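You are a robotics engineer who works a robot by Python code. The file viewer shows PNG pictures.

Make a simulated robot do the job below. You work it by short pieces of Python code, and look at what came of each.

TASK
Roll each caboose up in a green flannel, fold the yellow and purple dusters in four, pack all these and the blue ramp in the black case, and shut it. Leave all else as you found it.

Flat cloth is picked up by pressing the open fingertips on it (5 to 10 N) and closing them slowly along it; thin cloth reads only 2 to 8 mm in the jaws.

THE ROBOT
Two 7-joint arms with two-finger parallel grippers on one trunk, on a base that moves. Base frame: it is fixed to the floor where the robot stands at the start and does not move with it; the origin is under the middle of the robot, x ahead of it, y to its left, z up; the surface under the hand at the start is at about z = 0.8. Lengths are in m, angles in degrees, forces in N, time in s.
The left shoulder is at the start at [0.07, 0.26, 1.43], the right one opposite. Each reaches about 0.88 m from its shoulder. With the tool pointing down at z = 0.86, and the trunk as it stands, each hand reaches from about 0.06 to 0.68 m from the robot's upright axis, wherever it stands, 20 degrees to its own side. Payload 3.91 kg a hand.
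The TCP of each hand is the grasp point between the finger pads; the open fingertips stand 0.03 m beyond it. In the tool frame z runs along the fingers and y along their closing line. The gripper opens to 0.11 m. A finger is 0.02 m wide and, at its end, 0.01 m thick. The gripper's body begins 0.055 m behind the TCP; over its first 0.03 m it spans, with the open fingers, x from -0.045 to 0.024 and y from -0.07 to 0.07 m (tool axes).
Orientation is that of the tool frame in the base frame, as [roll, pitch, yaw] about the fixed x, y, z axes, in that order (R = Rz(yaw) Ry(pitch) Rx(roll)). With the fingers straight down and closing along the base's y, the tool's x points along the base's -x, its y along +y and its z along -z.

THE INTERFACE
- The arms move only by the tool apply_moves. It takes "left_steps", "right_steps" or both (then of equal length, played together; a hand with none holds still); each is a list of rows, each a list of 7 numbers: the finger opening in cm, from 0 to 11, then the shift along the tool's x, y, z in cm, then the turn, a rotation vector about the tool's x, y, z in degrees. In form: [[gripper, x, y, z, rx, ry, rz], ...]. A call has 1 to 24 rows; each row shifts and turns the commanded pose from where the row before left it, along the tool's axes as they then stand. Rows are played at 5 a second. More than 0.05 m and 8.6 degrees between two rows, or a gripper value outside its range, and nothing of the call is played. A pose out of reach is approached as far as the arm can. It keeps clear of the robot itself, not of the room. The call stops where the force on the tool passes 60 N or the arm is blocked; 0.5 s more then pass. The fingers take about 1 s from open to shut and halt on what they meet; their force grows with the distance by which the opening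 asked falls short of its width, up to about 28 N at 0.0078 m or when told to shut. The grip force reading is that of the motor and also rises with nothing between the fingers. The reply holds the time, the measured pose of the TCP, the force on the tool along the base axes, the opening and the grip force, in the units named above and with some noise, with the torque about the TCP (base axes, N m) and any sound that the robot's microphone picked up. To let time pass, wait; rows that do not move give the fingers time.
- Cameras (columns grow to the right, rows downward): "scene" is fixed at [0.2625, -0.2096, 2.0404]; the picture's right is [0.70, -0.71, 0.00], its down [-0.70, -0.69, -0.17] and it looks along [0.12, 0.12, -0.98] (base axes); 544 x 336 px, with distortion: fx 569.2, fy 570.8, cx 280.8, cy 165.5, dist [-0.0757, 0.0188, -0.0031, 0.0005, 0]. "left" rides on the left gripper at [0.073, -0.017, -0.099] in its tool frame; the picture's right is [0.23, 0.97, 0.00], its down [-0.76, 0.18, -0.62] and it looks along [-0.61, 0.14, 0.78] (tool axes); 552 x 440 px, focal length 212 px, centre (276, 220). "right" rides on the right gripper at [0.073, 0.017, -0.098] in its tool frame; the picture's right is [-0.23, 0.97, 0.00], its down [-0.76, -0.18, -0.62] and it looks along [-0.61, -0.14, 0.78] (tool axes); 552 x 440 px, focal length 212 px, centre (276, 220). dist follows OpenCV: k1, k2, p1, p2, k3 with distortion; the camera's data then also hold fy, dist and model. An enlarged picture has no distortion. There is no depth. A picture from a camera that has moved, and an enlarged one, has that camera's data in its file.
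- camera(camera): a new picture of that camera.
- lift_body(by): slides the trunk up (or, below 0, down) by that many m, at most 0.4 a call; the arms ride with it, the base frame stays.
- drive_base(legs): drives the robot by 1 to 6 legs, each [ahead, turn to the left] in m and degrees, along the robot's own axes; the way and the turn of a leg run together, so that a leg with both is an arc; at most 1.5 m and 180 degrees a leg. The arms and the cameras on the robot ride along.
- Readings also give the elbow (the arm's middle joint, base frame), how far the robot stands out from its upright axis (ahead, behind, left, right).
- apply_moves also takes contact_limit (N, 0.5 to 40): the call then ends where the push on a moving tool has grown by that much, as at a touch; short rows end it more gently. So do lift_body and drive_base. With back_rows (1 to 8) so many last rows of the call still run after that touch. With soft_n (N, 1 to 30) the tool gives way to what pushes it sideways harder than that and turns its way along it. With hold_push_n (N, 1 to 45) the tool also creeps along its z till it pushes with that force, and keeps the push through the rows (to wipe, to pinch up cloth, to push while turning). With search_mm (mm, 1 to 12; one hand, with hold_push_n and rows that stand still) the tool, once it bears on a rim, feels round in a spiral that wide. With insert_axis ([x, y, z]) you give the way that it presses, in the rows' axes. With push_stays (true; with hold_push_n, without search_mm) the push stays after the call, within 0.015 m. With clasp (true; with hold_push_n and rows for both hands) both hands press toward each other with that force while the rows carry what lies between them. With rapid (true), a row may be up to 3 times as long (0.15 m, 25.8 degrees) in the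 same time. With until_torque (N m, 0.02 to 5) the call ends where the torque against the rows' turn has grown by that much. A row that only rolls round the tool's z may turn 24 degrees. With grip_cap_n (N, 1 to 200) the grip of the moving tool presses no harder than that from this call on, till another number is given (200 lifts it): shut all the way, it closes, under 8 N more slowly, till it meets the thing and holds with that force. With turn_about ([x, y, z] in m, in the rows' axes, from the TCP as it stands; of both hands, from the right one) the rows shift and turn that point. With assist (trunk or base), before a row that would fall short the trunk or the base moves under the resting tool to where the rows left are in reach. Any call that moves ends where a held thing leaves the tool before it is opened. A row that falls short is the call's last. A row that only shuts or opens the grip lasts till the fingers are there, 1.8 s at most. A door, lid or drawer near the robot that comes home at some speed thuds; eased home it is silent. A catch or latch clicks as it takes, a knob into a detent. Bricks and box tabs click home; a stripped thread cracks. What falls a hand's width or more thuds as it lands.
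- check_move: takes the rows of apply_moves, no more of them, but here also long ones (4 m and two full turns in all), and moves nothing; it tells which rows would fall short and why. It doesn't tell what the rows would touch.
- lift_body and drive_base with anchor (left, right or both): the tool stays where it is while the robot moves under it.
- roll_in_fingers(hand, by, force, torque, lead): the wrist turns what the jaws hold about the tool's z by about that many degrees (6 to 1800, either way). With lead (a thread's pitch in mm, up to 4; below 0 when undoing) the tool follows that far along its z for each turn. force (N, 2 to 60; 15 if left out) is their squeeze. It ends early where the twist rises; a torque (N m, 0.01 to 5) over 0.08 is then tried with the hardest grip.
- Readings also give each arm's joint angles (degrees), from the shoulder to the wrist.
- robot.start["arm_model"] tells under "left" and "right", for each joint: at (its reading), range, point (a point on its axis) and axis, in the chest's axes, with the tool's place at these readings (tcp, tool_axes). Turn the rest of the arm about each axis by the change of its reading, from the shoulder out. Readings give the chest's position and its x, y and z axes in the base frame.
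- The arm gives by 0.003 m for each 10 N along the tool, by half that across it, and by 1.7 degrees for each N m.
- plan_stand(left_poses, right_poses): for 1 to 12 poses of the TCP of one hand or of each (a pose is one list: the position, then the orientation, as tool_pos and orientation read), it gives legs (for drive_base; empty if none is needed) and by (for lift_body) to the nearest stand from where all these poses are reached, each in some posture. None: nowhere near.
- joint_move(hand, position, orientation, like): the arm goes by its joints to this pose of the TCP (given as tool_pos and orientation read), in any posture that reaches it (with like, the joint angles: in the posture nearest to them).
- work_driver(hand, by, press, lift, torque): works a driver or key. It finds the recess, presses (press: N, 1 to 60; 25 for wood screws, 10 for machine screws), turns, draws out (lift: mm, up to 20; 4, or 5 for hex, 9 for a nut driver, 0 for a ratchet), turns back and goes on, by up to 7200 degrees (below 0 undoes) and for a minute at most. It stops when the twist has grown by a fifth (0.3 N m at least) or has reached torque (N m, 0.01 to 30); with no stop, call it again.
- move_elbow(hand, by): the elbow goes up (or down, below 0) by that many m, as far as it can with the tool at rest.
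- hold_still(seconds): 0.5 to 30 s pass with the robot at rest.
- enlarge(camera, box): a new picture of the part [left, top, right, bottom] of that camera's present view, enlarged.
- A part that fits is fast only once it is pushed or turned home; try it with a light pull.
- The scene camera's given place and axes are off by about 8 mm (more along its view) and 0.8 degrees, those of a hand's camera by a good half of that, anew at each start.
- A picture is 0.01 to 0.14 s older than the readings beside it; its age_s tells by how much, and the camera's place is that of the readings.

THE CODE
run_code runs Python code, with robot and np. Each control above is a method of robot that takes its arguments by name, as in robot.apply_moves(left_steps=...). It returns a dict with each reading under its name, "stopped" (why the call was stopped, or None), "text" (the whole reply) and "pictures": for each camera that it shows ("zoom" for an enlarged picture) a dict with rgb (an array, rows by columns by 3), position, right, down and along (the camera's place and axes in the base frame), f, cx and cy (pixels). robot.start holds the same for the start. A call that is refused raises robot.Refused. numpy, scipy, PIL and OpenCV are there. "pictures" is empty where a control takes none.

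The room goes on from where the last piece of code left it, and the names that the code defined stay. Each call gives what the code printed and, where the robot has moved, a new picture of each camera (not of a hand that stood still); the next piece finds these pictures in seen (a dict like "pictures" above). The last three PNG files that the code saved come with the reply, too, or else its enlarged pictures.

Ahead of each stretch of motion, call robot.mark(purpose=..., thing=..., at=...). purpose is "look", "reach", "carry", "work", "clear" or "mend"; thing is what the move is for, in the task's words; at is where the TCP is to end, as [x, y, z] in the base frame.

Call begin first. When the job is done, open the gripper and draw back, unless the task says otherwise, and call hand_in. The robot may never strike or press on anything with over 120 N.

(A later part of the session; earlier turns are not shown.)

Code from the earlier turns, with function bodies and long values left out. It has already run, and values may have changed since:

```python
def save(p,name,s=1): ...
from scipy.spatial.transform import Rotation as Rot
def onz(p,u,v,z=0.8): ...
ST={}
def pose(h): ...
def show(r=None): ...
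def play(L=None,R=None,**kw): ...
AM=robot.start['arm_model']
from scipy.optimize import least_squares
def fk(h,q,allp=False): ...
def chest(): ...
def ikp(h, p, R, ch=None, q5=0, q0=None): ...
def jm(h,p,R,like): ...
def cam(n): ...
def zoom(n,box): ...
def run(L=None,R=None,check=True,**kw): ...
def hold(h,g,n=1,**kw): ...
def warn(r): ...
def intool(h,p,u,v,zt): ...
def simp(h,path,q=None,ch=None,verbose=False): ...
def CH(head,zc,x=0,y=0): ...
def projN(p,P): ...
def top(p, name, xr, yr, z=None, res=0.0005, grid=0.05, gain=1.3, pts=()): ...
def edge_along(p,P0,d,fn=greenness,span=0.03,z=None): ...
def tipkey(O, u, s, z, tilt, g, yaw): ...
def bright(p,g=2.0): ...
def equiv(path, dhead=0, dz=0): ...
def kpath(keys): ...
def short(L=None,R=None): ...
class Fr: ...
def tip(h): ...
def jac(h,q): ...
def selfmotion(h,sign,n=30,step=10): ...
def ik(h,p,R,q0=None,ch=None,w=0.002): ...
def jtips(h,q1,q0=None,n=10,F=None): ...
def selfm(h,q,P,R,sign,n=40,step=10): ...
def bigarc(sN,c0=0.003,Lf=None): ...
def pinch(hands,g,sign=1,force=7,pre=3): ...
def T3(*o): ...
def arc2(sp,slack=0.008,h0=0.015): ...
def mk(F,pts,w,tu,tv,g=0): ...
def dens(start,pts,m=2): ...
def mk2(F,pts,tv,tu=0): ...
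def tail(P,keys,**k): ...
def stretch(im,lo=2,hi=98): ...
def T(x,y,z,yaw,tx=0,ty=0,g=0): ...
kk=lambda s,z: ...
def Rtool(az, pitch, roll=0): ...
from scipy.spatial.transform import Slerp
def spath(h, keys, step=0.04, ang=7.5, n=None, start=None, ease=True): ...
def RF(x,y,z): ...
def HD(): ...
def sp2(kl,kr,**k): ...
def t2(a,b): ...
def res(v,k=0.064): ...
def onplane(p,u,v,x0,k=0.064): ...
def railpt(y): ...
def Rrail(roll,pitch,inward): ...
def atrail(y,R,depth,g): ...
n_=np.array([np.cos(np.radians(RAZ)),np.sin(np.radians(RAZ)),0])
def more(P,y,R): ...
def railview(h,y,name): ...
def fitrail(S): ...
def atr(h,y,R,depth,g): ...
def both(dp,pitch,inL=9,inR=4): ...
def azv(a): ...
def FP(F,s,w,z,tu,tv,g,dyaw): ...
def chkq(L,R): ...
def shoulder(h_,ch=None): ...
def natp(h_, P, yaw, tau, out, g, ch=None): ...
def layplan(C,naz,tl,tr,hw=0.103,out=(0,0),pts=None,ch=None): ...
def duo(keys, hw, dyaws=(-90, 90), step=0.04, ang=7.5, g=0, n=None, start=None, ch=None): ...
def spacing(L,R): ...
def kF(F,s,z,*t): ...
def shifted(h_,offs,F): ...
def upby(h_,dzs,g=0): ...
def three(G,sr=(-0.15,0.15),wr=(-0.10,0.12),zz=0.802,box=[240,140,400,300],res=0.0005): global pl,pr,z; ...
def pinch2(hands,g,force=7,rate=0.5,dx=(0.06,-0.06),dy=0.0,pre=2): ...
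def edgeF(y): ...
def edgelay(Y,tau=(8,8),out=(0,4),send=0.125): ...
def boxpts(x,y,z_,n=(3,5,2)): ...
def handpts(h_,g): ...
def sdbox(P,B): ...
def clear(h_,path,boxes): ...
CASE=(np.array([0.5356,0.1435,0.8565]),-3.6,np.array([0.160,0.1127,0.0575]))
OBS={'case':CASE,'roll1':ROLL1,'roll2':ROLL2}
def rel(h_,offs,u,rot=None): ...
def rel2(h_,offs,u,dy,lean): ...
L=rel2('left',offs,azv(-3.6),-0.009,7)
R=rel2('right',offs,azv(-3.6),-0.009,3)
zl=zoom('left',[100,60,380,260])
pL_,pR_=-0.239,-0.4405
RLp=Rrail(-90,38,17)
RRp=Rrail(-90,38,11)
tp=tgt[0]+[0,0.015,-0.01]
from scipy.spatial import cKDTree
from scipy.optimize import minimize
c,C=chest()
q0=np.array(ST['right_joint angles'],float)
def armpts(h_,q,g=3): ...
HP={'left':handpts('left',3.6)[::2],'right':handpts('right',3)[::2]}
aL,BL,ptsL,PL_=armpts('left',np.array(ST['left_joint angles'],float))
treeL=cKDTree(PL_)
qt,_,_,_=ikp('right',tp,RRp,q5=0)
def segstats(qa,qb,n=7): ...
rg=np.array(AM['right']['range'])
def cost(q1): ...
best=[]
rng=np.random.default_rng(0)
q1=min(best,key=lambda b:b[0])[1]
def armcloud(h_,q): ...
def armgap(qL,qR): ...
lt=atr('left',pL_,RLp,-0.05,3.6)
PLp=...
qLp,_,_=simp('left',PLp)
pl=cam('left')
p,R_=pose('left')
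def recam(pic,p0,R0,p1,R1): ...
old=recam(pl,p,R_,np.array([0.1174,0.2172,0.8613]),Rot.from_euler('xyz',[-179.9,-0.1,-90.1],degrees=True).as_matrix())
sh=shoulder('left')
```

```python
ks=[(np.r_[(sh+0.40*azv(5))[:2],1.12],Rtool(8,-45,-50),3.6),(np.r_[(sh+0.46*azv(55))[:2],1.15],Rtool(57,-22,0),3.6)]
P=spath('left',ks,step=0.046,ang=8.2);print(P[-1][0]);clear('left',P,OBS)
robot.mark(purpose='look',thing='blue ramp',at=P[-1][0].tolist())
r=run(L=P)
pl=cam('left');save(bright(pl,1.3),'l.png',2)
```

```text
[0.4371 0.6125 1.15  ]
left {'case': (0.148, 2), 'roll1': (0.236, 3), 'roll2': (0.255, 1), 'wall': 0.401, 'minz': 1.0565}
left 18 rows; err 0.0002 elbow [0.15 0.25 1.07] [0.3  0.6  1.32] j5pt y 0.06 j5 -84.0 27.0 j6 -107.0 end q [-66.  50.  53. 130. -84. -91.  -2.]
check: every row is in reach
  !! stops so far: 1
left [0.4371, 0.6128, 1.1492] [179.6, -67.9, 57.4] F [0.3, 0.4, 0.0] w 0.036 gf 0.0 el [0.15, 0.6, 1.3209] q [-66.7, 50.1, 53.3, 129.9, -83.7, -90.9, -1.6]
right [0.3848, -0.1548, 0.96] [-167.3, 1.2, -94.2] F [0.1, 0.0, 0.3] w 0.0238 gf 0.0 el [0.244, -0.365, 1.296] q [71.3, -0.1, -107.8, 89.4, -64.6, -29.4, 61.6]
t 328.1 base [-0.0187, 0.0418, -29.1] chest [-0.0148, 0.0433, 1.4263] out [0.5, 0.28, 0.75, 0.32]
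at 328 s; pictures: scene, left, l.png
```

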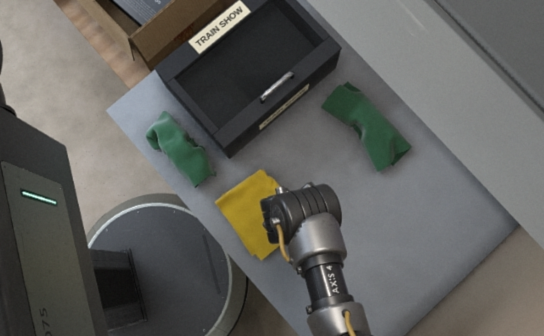

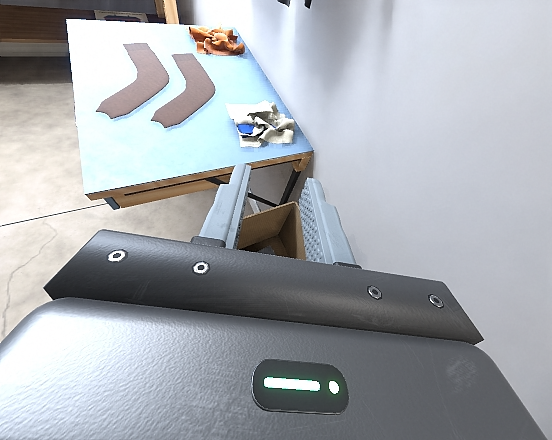

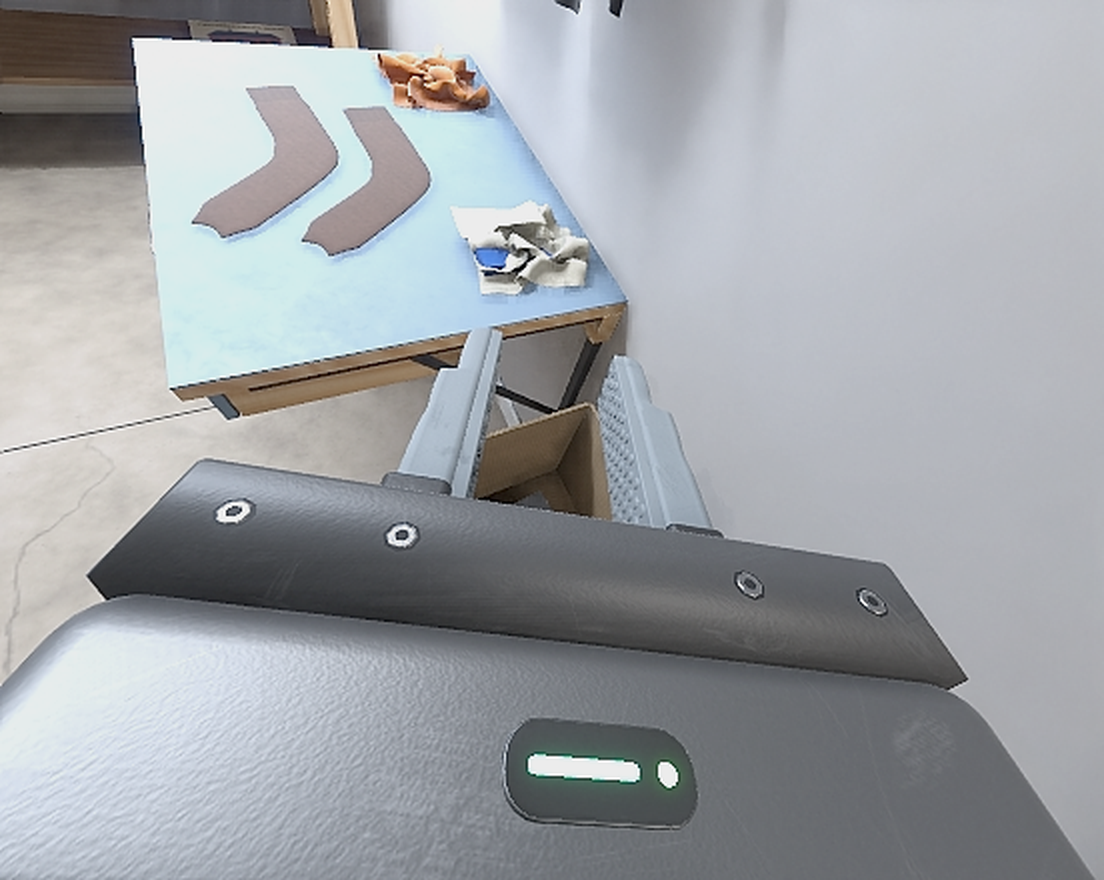

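```python
zb=zoom('left',[212,85,308,160]);save(zb,'l.png',2);zb0=zb
zo=zoom('left',[60,0,330,100]);save(zo,'o.png',2);pl_look=pl
print(pl['position'],onz(pl,245,128,0.8),onz(pl,86,194,0.8),onz(pl,313,150,0.8),onz(pl,66,20,0.8),onz(pl,237,27,0.8))
```

```text
[0.3866 0.5677 1.2502] [0.6499 1.0687 0.8   ] [0.2284 0.9556 0.8   ] [0.8211 0.9256 0.8   ] [0.268  1.7031 0.8   ] [0.887  1.6907 0.8   ]
at 328 s; pictures: l.png, o.png
```

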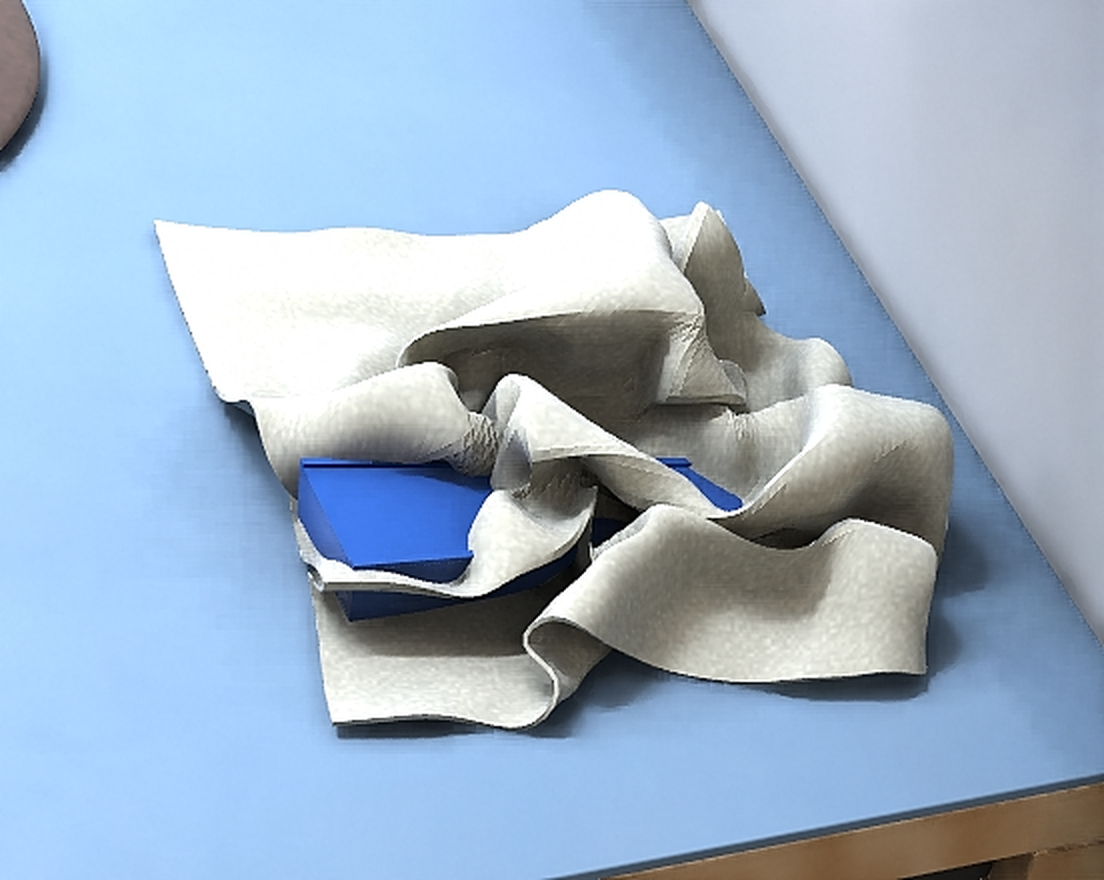

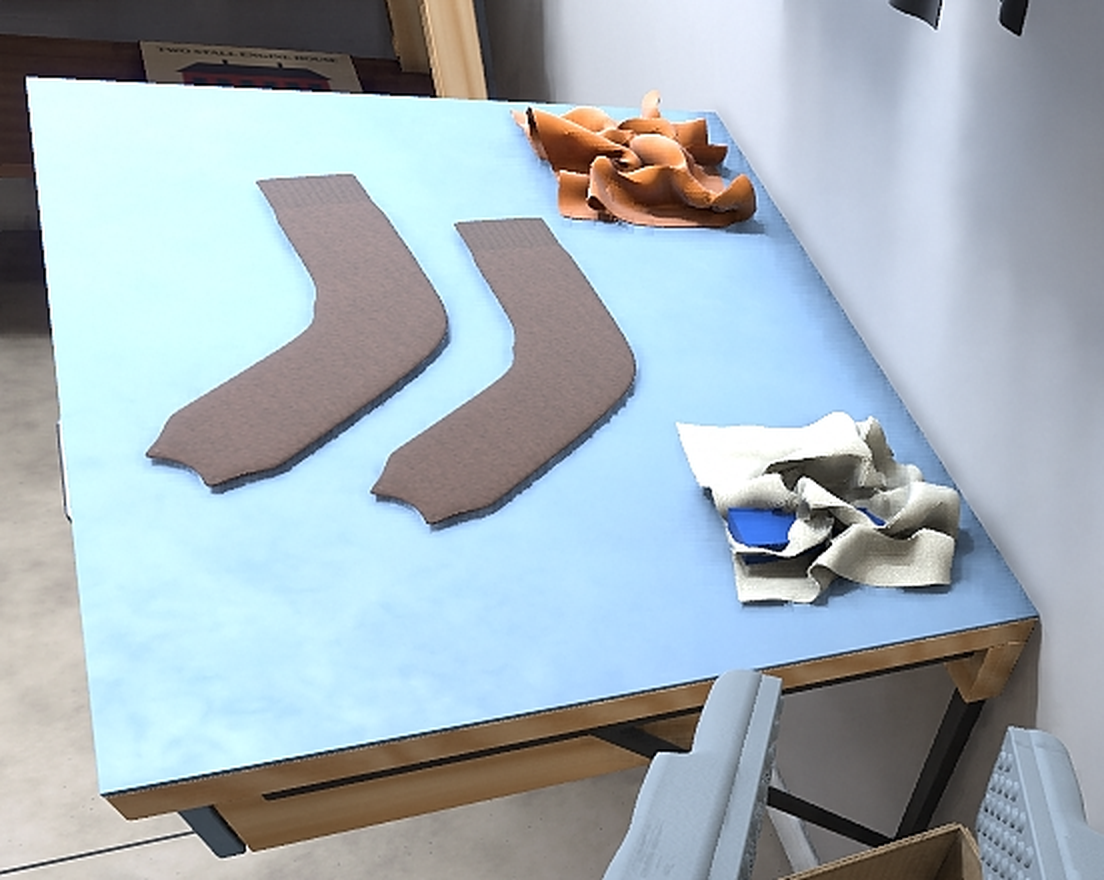

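```python
c,C=chest();q0=np.array(ST['right_joint angles'],float)
RAIL=(np.array([0.6525,-0.19,1.238]),-3.66,np.array([0.012,0.31,0.014]));PURP=(np.array([0.642,-0.34,1.17]),-3.66,np.array([0.022,0.125,0.082]))
def segstats(h_,qa,qb,n=7):
    o=[]
    for t in np.linspace(0,1,n):
        a,B,pts,P=armpts(h_,qa+(qb-qa)*t)
        o.append([min(sdbox(P,RAIL).min(),sdbox(P,PURP).min(),sdbox(P,CASE).min()-0.03),pts[3][1],(P[:,1]+0.47+0.038*P[:,0]).min(),P[:,2].min(),P[:,0].max(),*a])
    return np.array(o)
def dev(S):
    a,b=S[0,5:],S[-1,5:];u=(b-a)/np.linalg.norm(b-a);d=S[:,5:]-a;t=np.clip(d@u,0,np.linalg.norm(b-a));return np.linalg.norm(d-np.outer(t,u),axis=1).max()
for tq in(0,-15,-30):
    qt,e,_,_=ikp('right',tp,RRp,q5=tq);S=segstats('right',q0,qt,11);print(tq,qt.round(0),round(e,4),'dev',dev(S).round(3),S[:,:5].min(0).round(3))
qt,e,_,_=ikp('right',tp,RRp,q5=0)
def res(q1):
    A=segstats('right',q0,q1,5);B=segstats('right',q1,qt,5);S=np.vstack([A,B[1:]])
    line=np.linspace(S[0,5:],S[-1,5:],len(S))
    return np.r_[(S[:,5:]-line).ravel(),8*np.maximum(-0.366-S[:,1],0),5*np.maximum(0.04-S[:,0],0),5*np.maximum(0.045-S[:,2],0),0.0006*(q1-(q0+qt)/2),0.05*max(0,-(4+0.23*max(q1[0],0))-q1[1])]
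f=least_squares(res,(q0+qt)/2,bounds=(rg[:,0]+5,rg[:,1]-5),diff_step=1e-3);q1=f.x;print(q1.round(0))
A=segstats('right',q0,q1);B=segstats('right',q1,qt);print(dev(A),dev(B));print(np.vstack([A,B]).round(3))
```

```text
0 [ 46.  -8. -12.  94.   0. -87.  85.] 0.0 dev 0.264 [ 0.023 -0.365  0.063  0.927  0.438]
-15 [ 46.  -8.  -9.  94. -15. -87.  97.] 0.0 dev 0.254 [ 0.024 -0.365  0.063  0.927  0.438]
-30 [ 47.  -7.  -6.  93. -30. -87. 109.] 0.0 dev 0.241 [ 0.025 -0.365  0.063  0.927  0.438]
[  43.    7.  -54.   99.  -79. -110.   80.]
0.06795641729582591 0.04068831732760366
[[ 0.154 -0.365  0.235  0.927  0.438  0.385 -0.155  0.96 ]
 [ 0.142 -0.366  0.25   0.948  0.452  0.413 -0.143  0.982]
 [ 0.151 -0.366  0.254  0.974  0.469  0.438 -0.147  1.009]
 [ 0.156 -0.367  0.247  1.004  0.492  0.459 -0.168  1.038]
 [ 0.128 -0.367  0.232  1.034  0.503  0.47  -0.204  1.067]
 [ 0.124 -0.367  0.207  1.063  0.5    0.469 -0.252  1.094]
 [ 0.14  -0.366  0.147  1.088  0.481  0.454 -0.308  1.118]
 [ 0.14  -0.366  0.147  1.088  0.481  0.454 -0.308  1.118]
 [ 0.115 -0.357  0.151  1.11   0.506  0.477 -0.306  1.141]
 [ 0.089 -0.347  0.152  1.139  0.532  0.501 -0.308  1.17 ]
 [ 0.064 -0.337  0.131  1.173  0.557  0.524 -0.316  1.202]
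 [ 0.043 -0.327  0.107  1.203  0.576  0.543 -0.334  1.236]
 [ 0.03  -0.317  0.084  1.234  0.589  0.557 -0.363  1.267]
 [ 0.037 -0.307  0.063  1.259  0.596  0.561 -0.401  1.29 ]]
at 328 s; pictures: none, as the robot has not moved
```

```python
a1,B1,_,_=armpts('right',q1)
robot.mark(purpose='reach',thing='purple duster',at=atr('right',pR_,RRp,0.003,0)[0].tolist())
r=jm('right',a1,B1,q1);show(r)
r=jm('right',tp,RRp,qt);show(r)
pr=cam('right');save(np.rot90(bright(pr,1.5),1),'r.png',1.6)
```

```text
!! stops so far: 1
left [0.4374, 0.6125, 1.1487] [179.7, -67.9, 57.2] F [0.7, 0.6, -0.2] w 0.036 gf 0.0 el [0.151, 0.6, 1.322] q [-66.7, 50.3, 52.9, 129.7, -83.7, -91.1, -1.3]
right [0.4537, -0.3085, 1.1179] [-119.6, 24.2, -147.8] F [-0.3, 0.1, 0.3] w 0.0238 gf 0.1 el [0.148, -0.393, 1.181] q [47.0, 10.4, -62.9, 100.9, -64.5, -106.6, 73.7]
t 330.4 base [-0.0187, 0.0418, -29.1] chest [-0.0148, 0.0435, 1.4273] out [0.62, 0.28, 0.75, 0.37]
  !! stops so far: 1
left [0.4372, 0.6121, 1.149] [179.7, -67.9, 57.2] F [0.1, 0.4, -0.1] w 0.036 gf 0.1 el [0.15, 0.6, 1.321] q [-66.6, 50.1, 53.2, 129.8, -83.6, -90.9, -1.8]
right [0.5618, -0.4021, 1.2901] [127.5, 6.3, 77.9] F [0.2, 0.1, 0.6] w 0.0238 gf 0.0 el [0.201, -0.306, 1.188] q [45.8, -8.4, -9.7, 93.7, -5.7, -87.4, 89.0]
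t 332.3 base [-0.0187, 0.0418, -29.1] chest [-0.015, 0.043, 1.4264] out [0.76, 0.28, 0.75, 0.32]
at 332 s; pictures: scene, right, r.png
```

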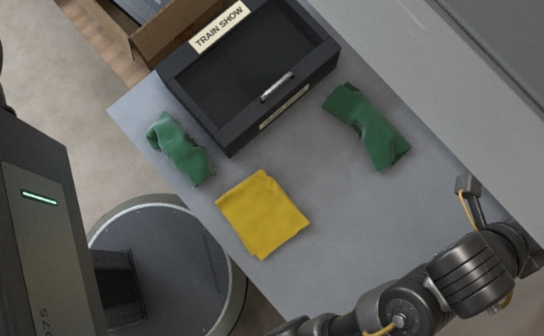

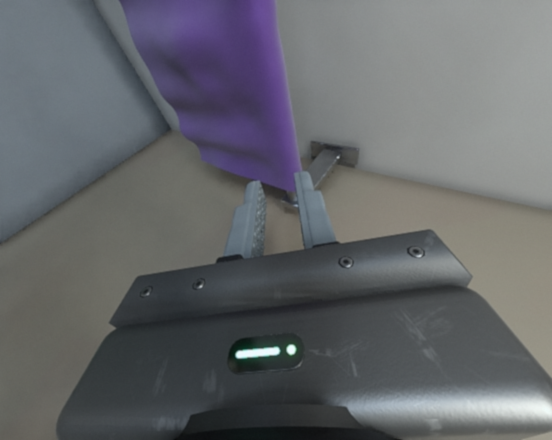

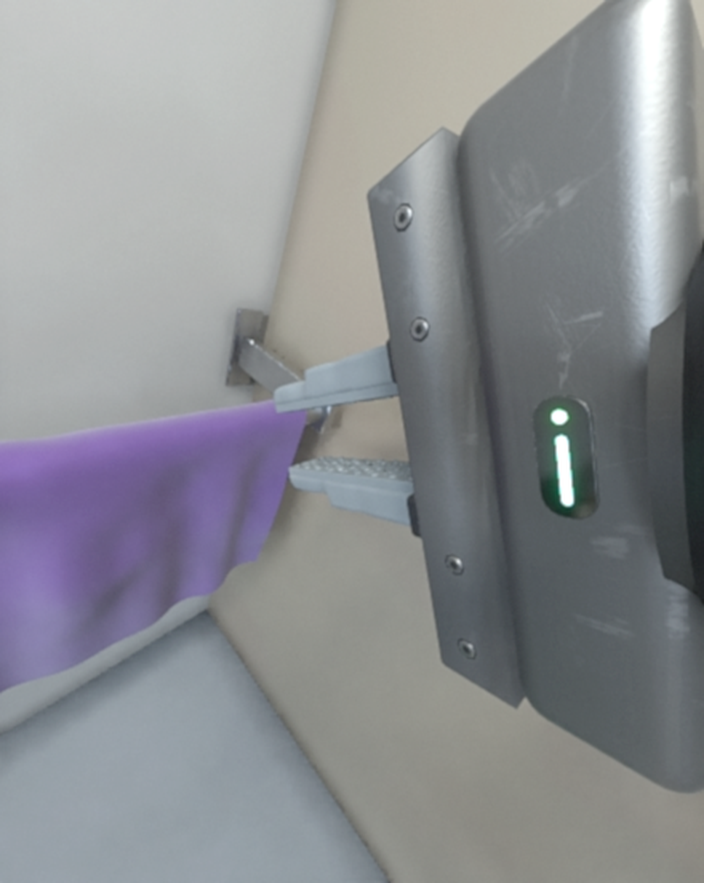

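```python
c,C=chest();q0=np.array(ST['left_joint angles'],float);rgl=np.array(AM['left']['range'])
RLp=Rrail(-90,36,18);lt=atr('left',pL_,RLp,-0.05,3.6)
qt,e,_,pts=ikp('left',lt[0],RLp,q5=5);print(qt.round(0),e,pts[3])
BRK=(np.array([0.715,0.105,1.238]),-3.66,np.array([0.06,0.02,0.03]))
def segL(qa,qb,n=7):
    o=[]
    for t in np.linspace(0,1,n):
        a,B,pts,P=armpts('left',qa+(qb-qa)*t)
        o.append([min(sdbox(P,RAIL).min(),sdbox(P,PURP).min(),sdbox(P,BRK).min(),sdbox(P,CASE).min()-0.03,(0.765+0.064*P[:,1]-P[:,0]).min()),pts[3][2],np.linalg.norm((pts[5]-c)[:2]),P[:,2].min(),P[:,0].max(),*a])
    return np.array(o)
S=segL(q0,qt,11);print(dev(S));print(S.round(3))
def res(q1):
    A=segL(q0,q1,6);B=segL(q1,qt,6);S=np.vstack([A,B[1:]])
    line=np.linspace(S[0,5:],S[-1,5:],len(S))
    return np.r_[(S[:,5:]-line).ravel(),5*np.maximum(0.06-S[:-1,0],0),0.0006*(q1-(q0+qt)/2)]
f=least_squares(res,(q0+qt)/2,bounds=(rgl[:,0]+8,rgl[:,1]-8),diff_step=1e-3);q1=f.x;print(q1.round(0))
A=segL(q0,q1);B=segL(q1,qt);print(dev(A),dev(B));print(np.vstack([A,B]).round(3))
```

```text
[ 52.   8. -48. 106.   5. -99. -32.] 9.109610364907045e-14 [0.4608 0.1121 1.2118]
0.22869465673196973
[[ 0.284  1.321  0.552  1.128  0.469  0.437  0.612  1.149]
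 [ 0.237  1.265  0.537  1.065  0.473  0.442  0.574  1.091]
 [ 0.184  1.21   0.521  1.009  0.489  0.459  0.516  1.04 ]
 [ 0.111  1.161  0.506  0.967  0.517  0.487  0.44   1.001]
 [ 0.052  1.122  0.498  0.946  0.552  0.521  0.348  0.981]
 [ 0.004  1.096  0.497  0.948  0.588  0.557  0.247  0.985]
 [ 0.032  1.086  0.502  0.976  0.621  0.589  0.142  1.012]
 [ 0.061  1.093  0.509  1.026  0.643  0.61   0.039  1.061]
 [ 0.034  1.117  0.513  1.092  0.653  0.619 -0.057  1.127]
 [ 0.019  1.158  0.51   1.169  0.646  0.611 -0.141  1.203]
 [ 0.025  1.212  0.497  1.25   0.624  0.588 -0.21   1.284]]
[   1.   50.  -19.  136.  -27. -107.  -14.]
0.052483602027714064 0.06427464874618063
[[ 0.284  1.321  0.552  1.128  0.469  0.437  0.612  1.149]
 [ 0.236  1.278  0.527  1.085  0.496  0.463  0.55   1.111]
 [ 0.197  1.242  0.505  1.058  0.522  0.489  0.483  1.087]
 [ 0.149  1.212  0.485  1.046  0.547  0.514  0.415  1.078]
 [ 0.122  1.191  0.47   1.047  0.568  0.534  0.348  1.08 ]
 [ 0.119  1.179  0.457  1.058  0.583  0.549  0.285  1.092]
 [ 0.12   1.176  0.447  1.077  0.593  0.558  0.229  1.111]
 [ 0.12   1.176  0.447  1.077  0.593  0.558  0.229  1.111]
 [ 0.093  1.15   0.459  1.07   0.612  0.578  0.168  1.105]
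 [ 0.075  1.136  0.471  1.078  0.63   0.595  0.098  1.113]
 [ 0.061  1.135  0.483  1.102  0.643  0.608  0.021  1.136]
 [ 0.045  1.148  0.493  1.14   0.648  0.612 -0.059  1.173]
 [ 0.006  1.174  0.498  1.19   0.642  0.606 -0.137  1.224]
 [ 0.025  1.212  0.497  1.25   0.624  0.588 -0.21   1.284]]
at 332 s; pictures: none, as the robot has not moved
```

```python
ks=[(np.r_[(sh+0.40*azv(5))[:2],1.12],Rtool(8,-45,-50),3.6),(np.array([0.53,-0.02,1.20]),Rtool(-28,-38,-88),3.6),atr('left',pL_,RLp,-0.075,3.6)]
P=spath('left',ks,step=0.046,ang=8.2);simp('left',P);print(chkq(P,None))
for dpt in(-0.11,):
    lt=atr('left',pL_,RLp,dpt,3.6);tpL=lt[0]+[0,0.01,-0.02]
    qt,e,_,pts=ikp('left',tpL,RLp,q5=5);print(qt.round(0),e)
    f=least_squares(res,(q0+qt)/2,bounds=(rgl[:,0]+8,rgl[:,1]-8),diff_step=1e-3);q1=f.x;print(q1.round(0))
    A=segL(q0,q1);B=segL(q1,qt);print(dev(A),dev(B));print(np.vstack([A,B]).round(3))
```

```text
left 22 rows; err 0.0 elbow [0.13 0.05 1.05] [0.4  0.59 1.3 ] j5pt y -0.07 j5 -79.0 -10.0 j6 -108.0 end q [  45.   -6.  -22.  108.  -48. -106.   -8.]
left hand would fall short: row 20 (row 20: the arm would meet the robot's body; short by 0.031 m and 2.0 degrees; another posture of the arm reaches the last pose; with assist the robot looks for a place from which the rows are in reach)
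[  52.   10.  -51.  117.    5. -109.  -29.] 1.3360209101874454e-15
[   0.   29.   -5.  136.   40. -107.  -13.]
0.05601090287839189 0.04337303057580315
[[ 0.284  1.321  0.552  1.128  0.469  0.437  0.612  1.149]
 [ 0.242  1.269  0.532  1.085  0.491  0.459  0.556  1.113]
 [ 0.182  1.219  0.517  1.058  0.517  0.484  0.494  1.091]
 [ 0.143  1.174  0.509  1.046  0.542  0.509  0.428  1.081]
 [ 0.134  1.136  0.506  1.046  0.564  0.532  0.356  1.081]
 [ 0.114  1.109  0.504  1.057  0.581  0.55   0.279  1.093]
 [ 0.12   1.095  0.501  1.085  0.592  0.562  0.196  1.117]
 [ 0.12   1.095  0.501  1.085  0.592  0.562  0.196  1.117]
 [ 0.08   1.093  0.496  1.095  0.607  0.574  0.127  1.129]
 [ 0.054  1.099  0.491  1.116  0.615  0.581  0.057  1.151]
 [ 0.061  1.115  0.483  1.146  0.616  0.582 -0.01   1.181]
 [ 0.041  1.139  0.472  1.181  0.609  0.575 -0.073  1.217]
 [ 0.048  1.171  0.459  1.221  0.596  0.562 -0.129  1.257]
 [ 0.072  1.21   0.443  1.264  0.579  0.543 -0.179  1.297]]
at 332 s; pictures: scene
```

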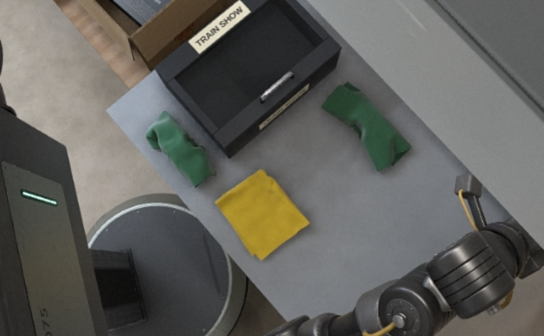

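```python
a1,B1,_,_=armpts('left',q1);a1=a1+[-0.02,0,0]
q1b,e,_,_=ikp('left',a1,B1,q5=20,q0=q1);print(q1b.round(0),e,segL(q0,q1b)[:,0].min(),dev(segL(q0,q1b)))
robot.mark(purpose='reach',thing='purple duster',at=atr('left',pL_,RLp,0.003,0)[0].tolist())
r=jm('left',a1,B1,q1b);show(r)
qn=np.array(ST['left_joint angles'],float);B=segL(qn,qt,11);print(B[:,0].round(3),dev(B))
if B[:,0].min()>0.035:
    r=jm('left',tpL,RLp,qt);show(r)
pl=cam('left');save(np.rot90(bright(pl,1.2),1),'l.png',1.6)
```

```text
[  -2.   16.    9.  139.   20. -108.  -12.] 4.3596579493314324e-15 0.10868617394762206 0.059507187693120765
Traceback (most recent call last):
  File "code177", line 4, in <module>
    r=jm('left',a1,B1,q1b);show(r)
  File "code10", line 10, in jm
    return upd(robot.joint_move(hand=h,position=[float(x) for x in p],orientation=[float(x) for x in rpy(R)],like=[float(x) for x in like]))
               ~~~~~~~~~~~~~~~~^^^^^^^^^^^^^^^^^^^^^^^^^^^^^^^^^^^^^^^^^^^^^^^^^^^^^^^^^^^^^^^^^^^^^^^^^^^^^^^^^^^^^^^^^^^^^^^^^^^^^^^^^^^^
Refused: it found no way there; nothing moved
at 332 s; pictures: scene
```

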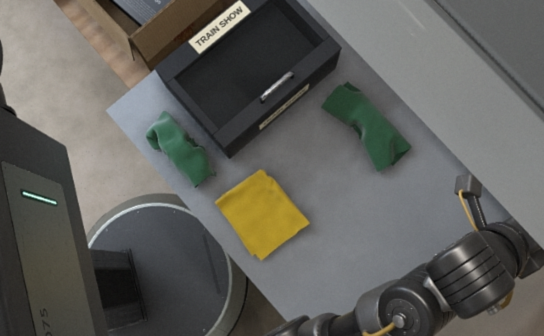

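```python
ks=[(np.r_[(sh+0.41*azv(5))[:2],1.12],Rtool(8,-45,-50),3.6),(np.array([0.545,-0.06,1.22]),Rtool(-33,-34,-90),3.6)]
P=spath('left',ks,step=0.046,ang=8.2);clear('left',P,{'rail':RAIL,'brk':BRK,'purple':PURP})
r=run(L=P)
P=spath('left',[atr('left',pL_,RLp,-0.06,3.6),atr('left',pL_,RLp,-0.025,3.6),atr('left',pL_,RLp,0.003,3.6)]);simp('left',P);print(chkq(P,None))
```

```text
left {'rail': (0.059, 16), 'brk': (0.061, 14), 'purple': (0.136, 18), 'wall': 0.395, 'minz': 1.0801}
left 18 rows; err 0.0 elbow [0.14 0.11 1.05] [0.26 0.59 1.3 ] j5pt y 0.07 j5 -79.0 -14.0 j6 -96.0 end q [ 17. -11.   3. 134. -36. -96. -66.]
check: every row is in reach
  !! stops so far: 1
left [0.5457, -0.0591, 1.2205] [124.0, -0.2, 57.1] F [0.8, 0.4, 0.1] w 0.036 gf 0.1 el [0.273, 0.126, 1.077] q [17.4, -7.1, -0.6, 133.7, -30.5, -95.9, -65.8]
right [0.562, -0.4013, 1.2902] [127.5, 6.7, 77.9] F [-0.2, 0.0, 0.9] w 0.0238 gf 0.1 el [0.2, -0.308, 1.188] q [45.8, -8.2, -10.2, 93.8, -5.7, -87.3, 89.1]
t 336.2 base [-0.0187, 0.0418, -29.1] chest [-0.0148, 0.0433, 1.4261] out [0.76, 0.28, 0.32, 0.32]
left 8 rows; err 0.0 elbow [0.3  0.08 1.09] [0.46 0.12 1.21] j5pt y -0.09 j5 -39.0 -34.0 j6 -105.0 end q [ 52.   6. -38.  94. -34. -90.  -3.]
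every row is in reach
at 336 s; pictures: scene, left
```

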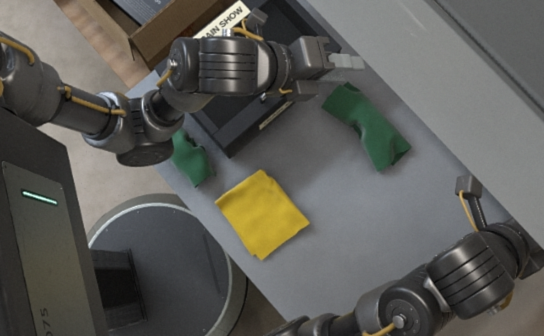

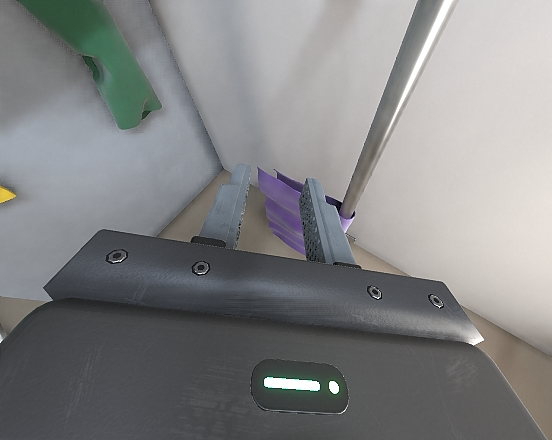

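```python
c,C=chest();qn=np.array(ST['left_joint angles'],float)
lt=atr('left',pL_,RLp,-0.075,3.6);qt,e,_,pts=ikp('left',lt[0],RLp,q5=5);B=segL(qn,qt,11);print(qt.round(0),B[:,0].round(3),dev(B))
if B[:,0].min()>0.02:
    r=jm('left',lt[0],RLp,qt);show(r)
L,R=sp2([atr('left',pL_,RLp,-0.024,3.6)],[atr('right',pR_,RRp,-0.045,3.6),atr('right',pR_,RRp,-0.024,3.6)],step=0.025)
clear('left',L,{'rail':RAIL,'purple':PURP});clear('right',R,{'rail':RAIL,'purple':PURP});simp('left',L);simp('right',R)
print(chkq(L+[atr('left',pL_,RLp,0.004,3.6)],R+[atr('right',pR_,RRp,0.004,3.6)]))
```

```text
[  53.    8.  -49.  110.    5. -104.  -31.] [0.067 0.064 0.061 0.061 0.062 0.063 0.061 0.058 0.055 0.051 0.047] 0.015659203604599502
Traceback (most recent call last):
  File "code179", line 4, in <module>
    r=jm('left',lt[0],RLp,qt);show(r)
  File "code10", line 10, in jm
    return upd(robot.joint_move(hand=h,position=[float(x) for x in p],orientation=[float(x) for x in rpy(R)],like=[float(x) for x in like]))
               ~~~~~~~~~~~~~~~~^^^^^^^^^^^^^^^^^^^^^^^^^^^^^^^^^^^^^^^^^^^^^^^^^^^^^^^^^^^^^^^^^^^^^^^^^^^^^^^^^^^^^^^^^^^^^^^^^^^^^^^^^^^^
Refused: it found no way there; nothing moved
at 336 s; pictures: scene
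```

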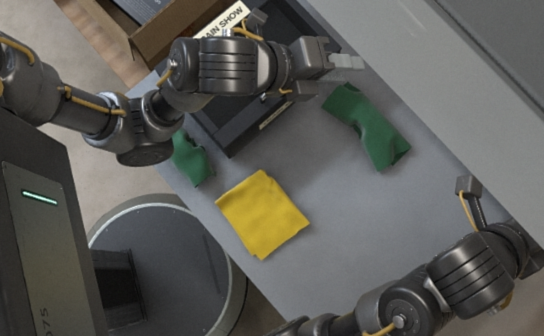

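```python
L,R=sp2([atr('left',pL_,RLp,-0.06,3.6),atr('left',pL_,RLp,-0.026,3.6)],[atr('right',pR_,RRp,-0.045,3.6),atr('right',pR_,RRp,-0.024,3.6)],step=0.03)
clear('left',L,{'rail':RAIL,'purple':PURP});clear('right',R,{'rail':RAIL,'purple':PURP});simp('left',L);simp('right',R)
def off(h_,yy,R0,inw):
    t=atr(h_,yy,R0,-0.012,0);t=t[0]+0.03*R0[:,2];o=[atr(h_,yy,R0,0.004,3.6)]
    for dp,pt,di in((-0.03*n_+[0,0.004,0.04],34,2),(-0.075*n_+[0,0.015,0.085],27,5),(-0.13*n_+[0,0.035,0.085],24,8)):
        A=Rrail(-90,pt,inw+di*(1 if h_=='left' else 0));o.append((t+dp-0.03*A[:,2],A,0))
    return o
oL,oR=off('left',pL_,RLp,18),off('right',pR_,RRp,11)
n=9;L2=L+spath(None,oL,start=L[-1],n=n);R2=R+spath(None,oR,start=R[-1],n=n)
simp('left',L2);simp('right',R2);print(chkq(L2,R2));clear('right',R2,{})
```

```text
left {'rail': (0.014, 9), 'purple': (0.007, 9), 'wall': 0.249, 'minz': 1.1975}
right {'rail': (0.015, 9), 'purple': (0.004, 9), 'wall': 0.032, 'minz': 1.2328}
left 9 rows; err 0.0 elbow [0.3  0.08 1.09] [0.44 0.12 1.2 ] j5pt y -0.08 j5 -39.0 -34.0 j6 -105.0 end q [ 50.   3. -33. 100. -37. -96.  -5.]
right 9 rows; err 0.0 elbow [ 0.2  -0.32  1.19] [ 0.21 -0.31  1.2 ] j5pt y -0.37 j5 -6.0 -6.0 j6 -87.0 end q [ 49.  -8.  -8.  83.  -6. -79.  88.]
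left 18 rows; err 0.0 elbow [0.3  0.07 1.09] [0.46 0.12 1.21] j5pt y -0.09 j5 -39.0 -34.0 j6 -111.0 end q [  44.   -1.  -34.  129.  -38. -111.  -13.]
right 18 rows; err 0.0 elbow [ 0.17 -0.32  1.15] [ 0.21 -0.26  1.21] j5pt y -0.38 j5 -8.0 -5.0 j6 -91.0 end q [ 37. -13.  -3. 120.  -8. -91.  84.]
left hand would fall short: row 15, 16, 17, 18 (row 15: the arm would meet the robot's body; short by 0.009 m and 1.0 degrees; the last pose is in reach with the trunk moved by -0.1 m; with assist the robot looks for a place from which the rows are in reach)
right {'wall': 0.026, 'minz': 1.2202}
at 336 s; pictures: scene
```

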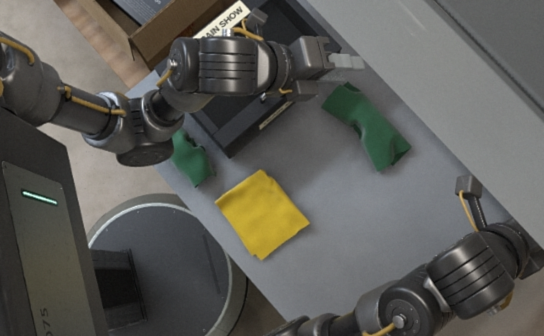

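```python
r=run(L,R)
zlp=zl;zl=railview('left',pL_,'l.png');zr=railview('right',pR_,'r.png')
```

```text
left 9 rows; err 0.0 elbow [0.3  0.08 1.09] [0.44 0.12 1.2 ] j5pt y -0.08 j5 -39.0 -34.0 j6 -105.0 end q [ 50.   3. -33. 100. -37. -96.  -5.]
right 9 rows; err 0.0 elbow [ 0.2  -0.32  1.19] [ 0.21 -0.31  1.2 ] j5pt y -0.37 j5 -6.0 -6.0 j6 -87.0 end q [ 49.  -8.  -8.  83.  -6. -79.  88.]
check: every row is in reach
  !! stops so far: 1
left [0.6054, -0.2183, 1.2705] [124.7, 10.4, 71.5] F [0.7, 0.6, 0.2] w 0.036 gf 0.1 el [0.449, 0.104, 1.202] q [50.0, 5.9, -39.5, 101.3, -16.9, -95.1, -18.7]
right [0.5955, -0.4282, 1.2732] [127.5, 6.8, 77.1] F [-0.5, -0.3, 0.3] w 0.037 gf 0.1 el [0.209, -0.319, 1.204] q [48.9, -7.4, -9.3, 82.8, -4.9, -79.2, 88.3]
t 339.1 base [-0.0187, 0.0418, -29.1] chest [-0.0155, 0.0431, 1.4268] out [0.8, 0.28, 0.35, 0.32]
at 339 s; pictures: scene, right, left, l.png, r.png
```

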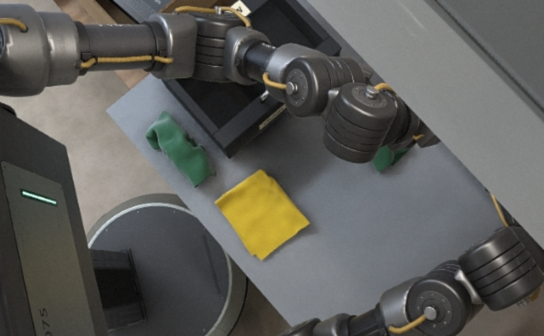

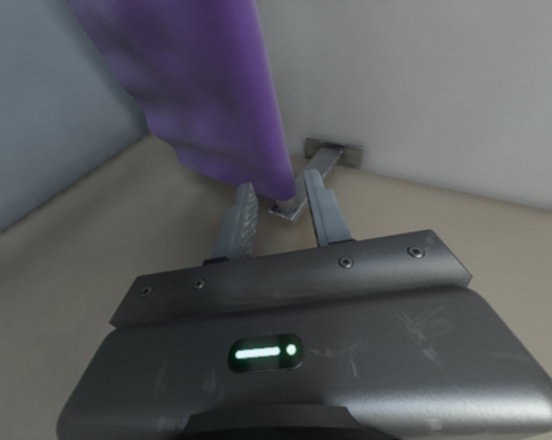

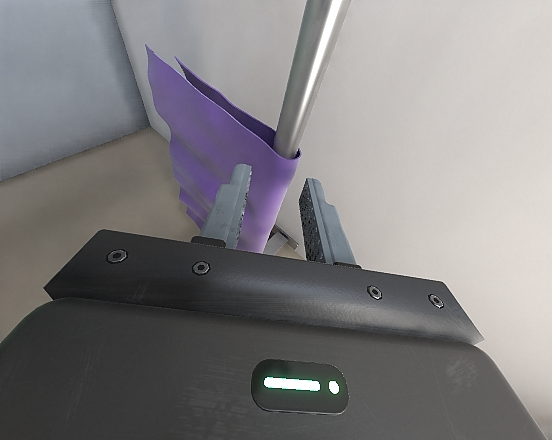

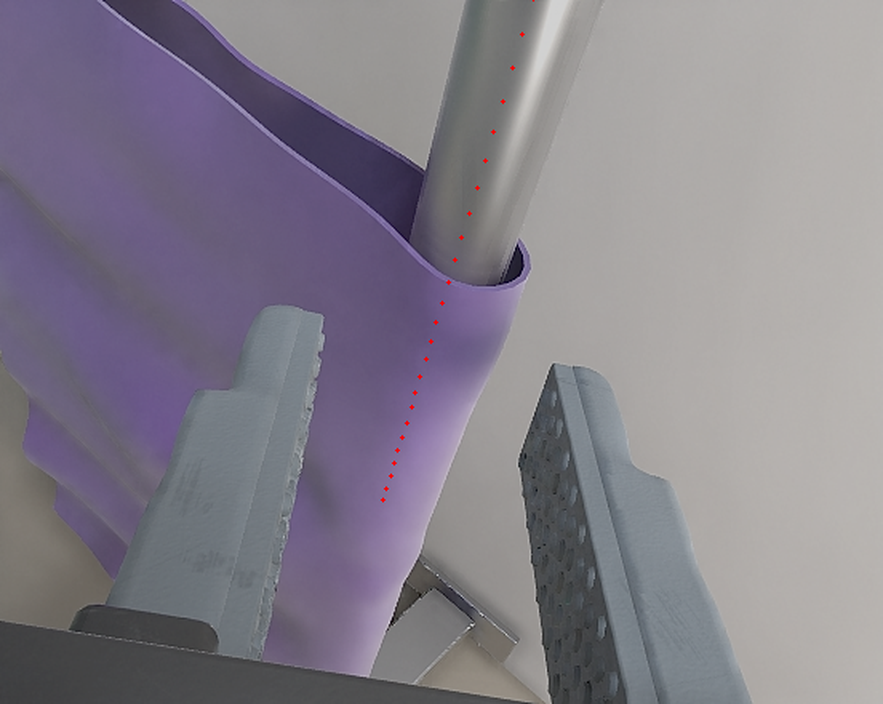

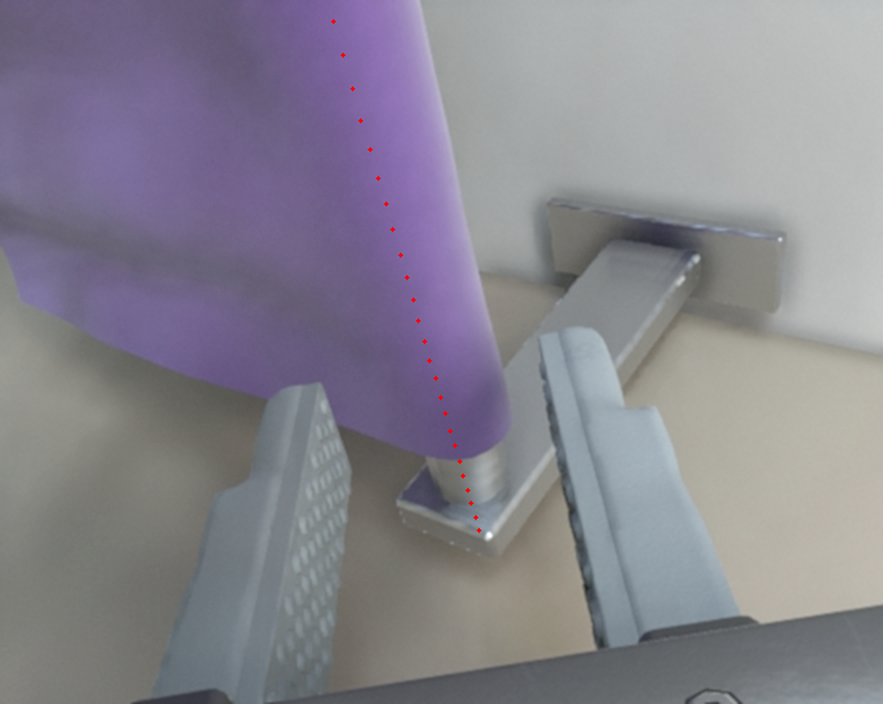

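```python
RP={'left':(0.664,1.2398),'right':(0.665,1.2398)}
L=[atr('left',pL_,RLp,d,3.6) for d in(-0.015,-0.004,0.0045)];R=[atr('right',pR_,RRp,d,3.6) for d in(-0.014,-0.004,0.003)]
r=run(L,R)
robot.mark(purpose='work',thing='purple duster',at=R[-1][0].tolist())
r=play(L=[[2.6,0,0,0,0,0,0],[0,0,0,0,0,0,0],[0,0,0,0,0,0,0]],R=[[2.6,0,0,0,0,0,0],[0,0,0,0,0,0,0],[0,0,0,0,0,0,0]],grip_cap_n=10);show(r)
zl=railview('left',pL_,'l.png');zr=railview('right',pR_,'r.png')
```

```text
left 3 rows; err 0.0 elbow [0.45 0.11 1.21] [0.46 0.11 1.21] j5pt y -0.09 j5 -17.0 -16.0 j6 -93.0 end q [ 52.   7. -42.  95. -16. -89. -17.]
right 3 rows; err 0.0 elbow [ 0.21 -0.32  1.21] [ 0.21 -0.32  1.21] j5pt y -0.38 j5 -5.0 -5.0 j6 -77.0 end q [ 50.  -8.  -9.  76.  -5. -74.  88.]
check: every row is in reach
  !! stops so far: 1
left [0.6304, -0.231, 1.2542] [124.7, 10.4, 71.9] F [0.9, 0.3, 0.7] w 0.036 gf 0.0 el [0.458, 0.106, 1.213] q [52.1, 7.0, -42.2, 94.7, -16.2, -89.3, -16.4]
right [0.6163, -0.434, 1.256] [127.4, 6.8, 78.0] F [-0.6, 0.1, 0.9] w 0.037 gf 0.1 el [0.214, -0.319, 1.211] q [50.2, -7.8, -8.6, 76.2, -5.1, -73.8, 87.3]
t 340.1 base [-0.0187, 0.0418, -29.1] chest [-0.0149, 0.043, 1.4268] out [0.83, 0.28, 0.36, 0.32]
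  !! stops so far: 1
left [0.6306, -0.2306, 1.2543] [124.4, 10.5, 71.8] F [2.8, -1.1, 1.7] w 0.0206 gf 7.8 el [0.459, 0.107, 1.213] q [52.2, 7.3, -42.6, 94.8, -16.1, -89.1, -16.1]
right [0.6161, -0.4334, 1.2559] [127.5, 6.8, 77.9] F [-0.5, 0.1, 0.9] w 0.0206 gf 8.4 el [0.214, -0.319, 1.211] q [50.1, -7.9, -8.7, 76.3, -4.9, -73.9, 87.4]
t 342.2 base [-0.0186, 0.0418, -29.1] chest [-0.015, 0.0429, 1.4268] out [0.82, 0.28, 0.36, 0.32]
at 342 s; pictures: scene, right, left, l.png, r.png
```

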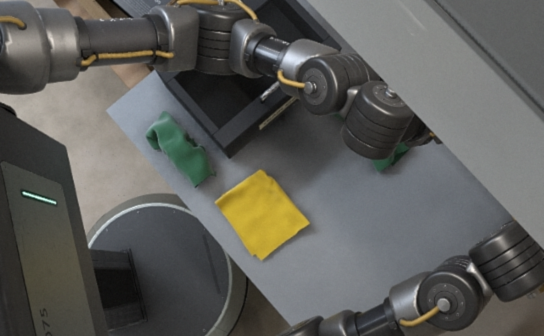

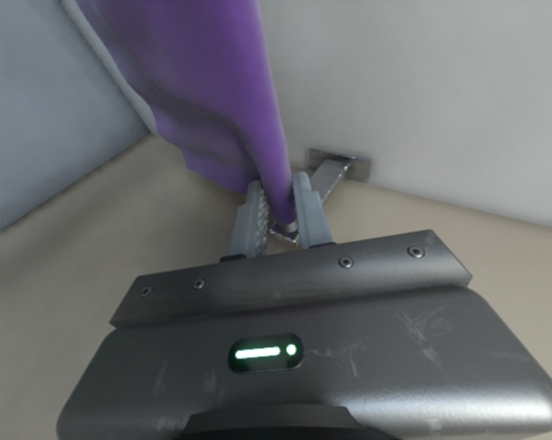

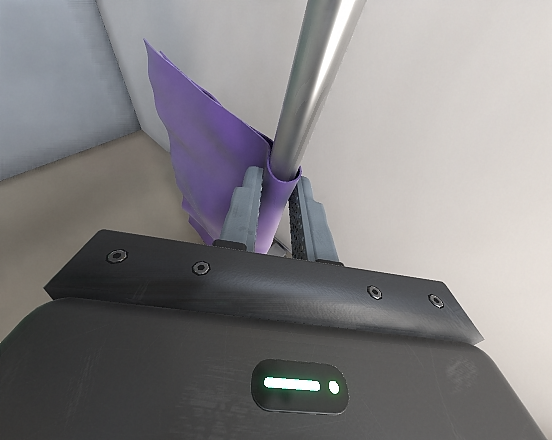

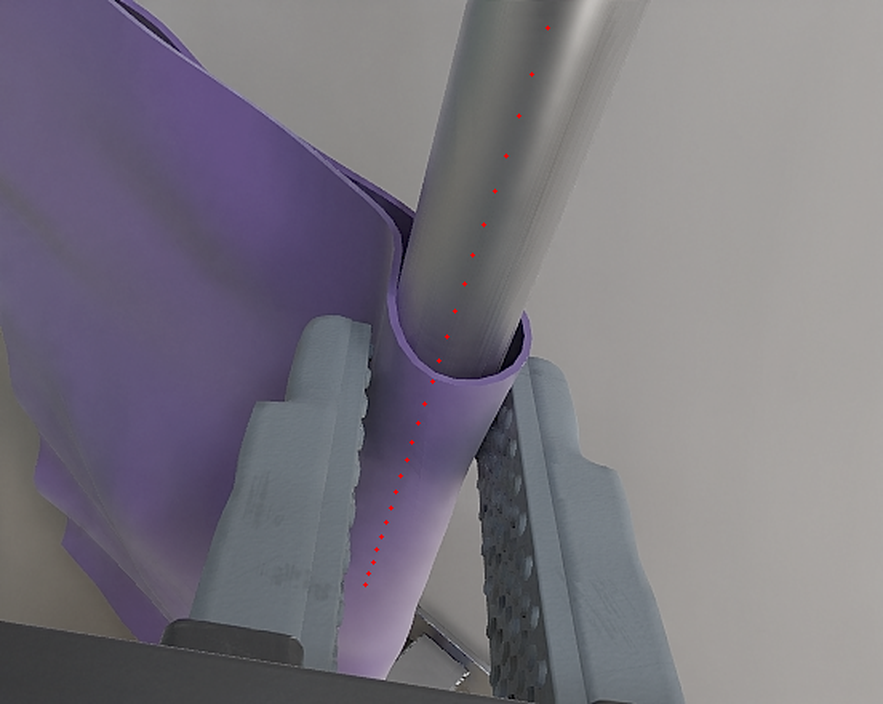

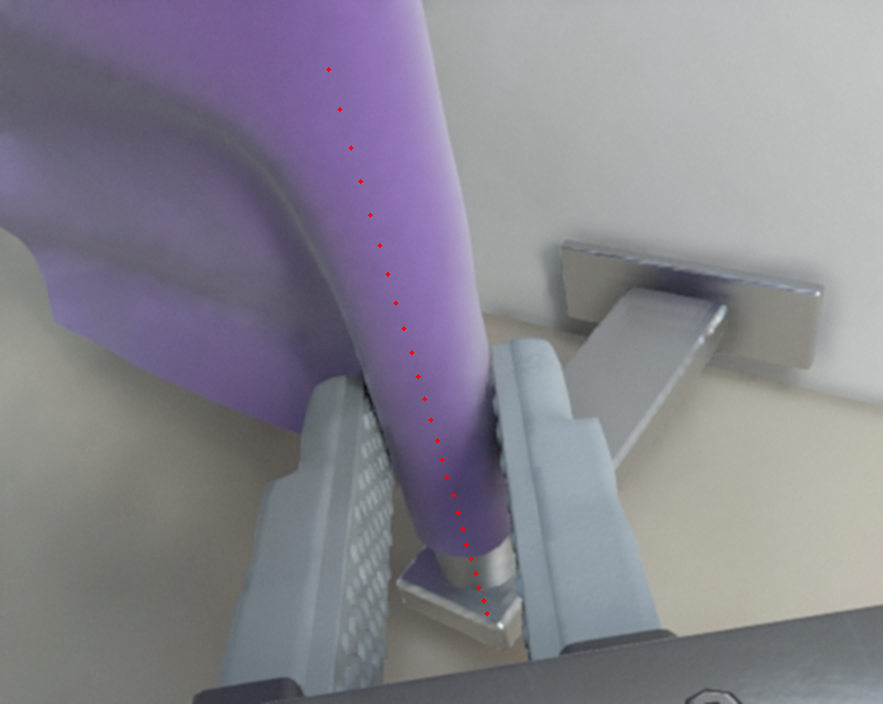

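```python
def slip(h_,pitch,steps):
    d=pose(h_)[1].T@(-(n_*np.cos(np.radians(pitch))-np.array([0,0,np.sin(np.radians(pitch))])))
    return [[0,*(d*s_).tolist(),0,0,0] for s_ in steps]+[[0,0,0,0,0,0,0]]
r=play(L=slip('left',36,[0.2]*4+[0.12]*9),R=slip('right',38,[0.15]*4+[0.115]*9));show(r)
zl=railview('left',pL_,'l.png');zr=railview('right',pR_,'r.png')
```

```text
!! stops so far: 1
left [0.613, -0.2295, 1.2655] [124.6, 10.8, 71.7] F [-1.5, 0.4, 1.0] w 0.0029 gf 11.3 el [0.453, 0.101, 1.209] q [51.4, 6.0, -41.3, 97.8, -16.4, -92.5, -17.0]
right [0.6026, -0.4329, 1.2672] [127.3, 6.5, 77.9] F [-1.2, -0.1, 2.9] w 0.0031 gf 11.6 el [0.212, -0.316, 1.206] q [49.3, -8.1, -7.4, 80.1, -5.5, -76.9, 86.8]
t 345.8 base [-0.0186, 0.0418, -29.1] chest [-0.0164, 0.0433, 1.4268] out [0.8, 0.28, 0.35, 0.32]
at 347 s; pictures: scene, right, left, l.png, r.png
```

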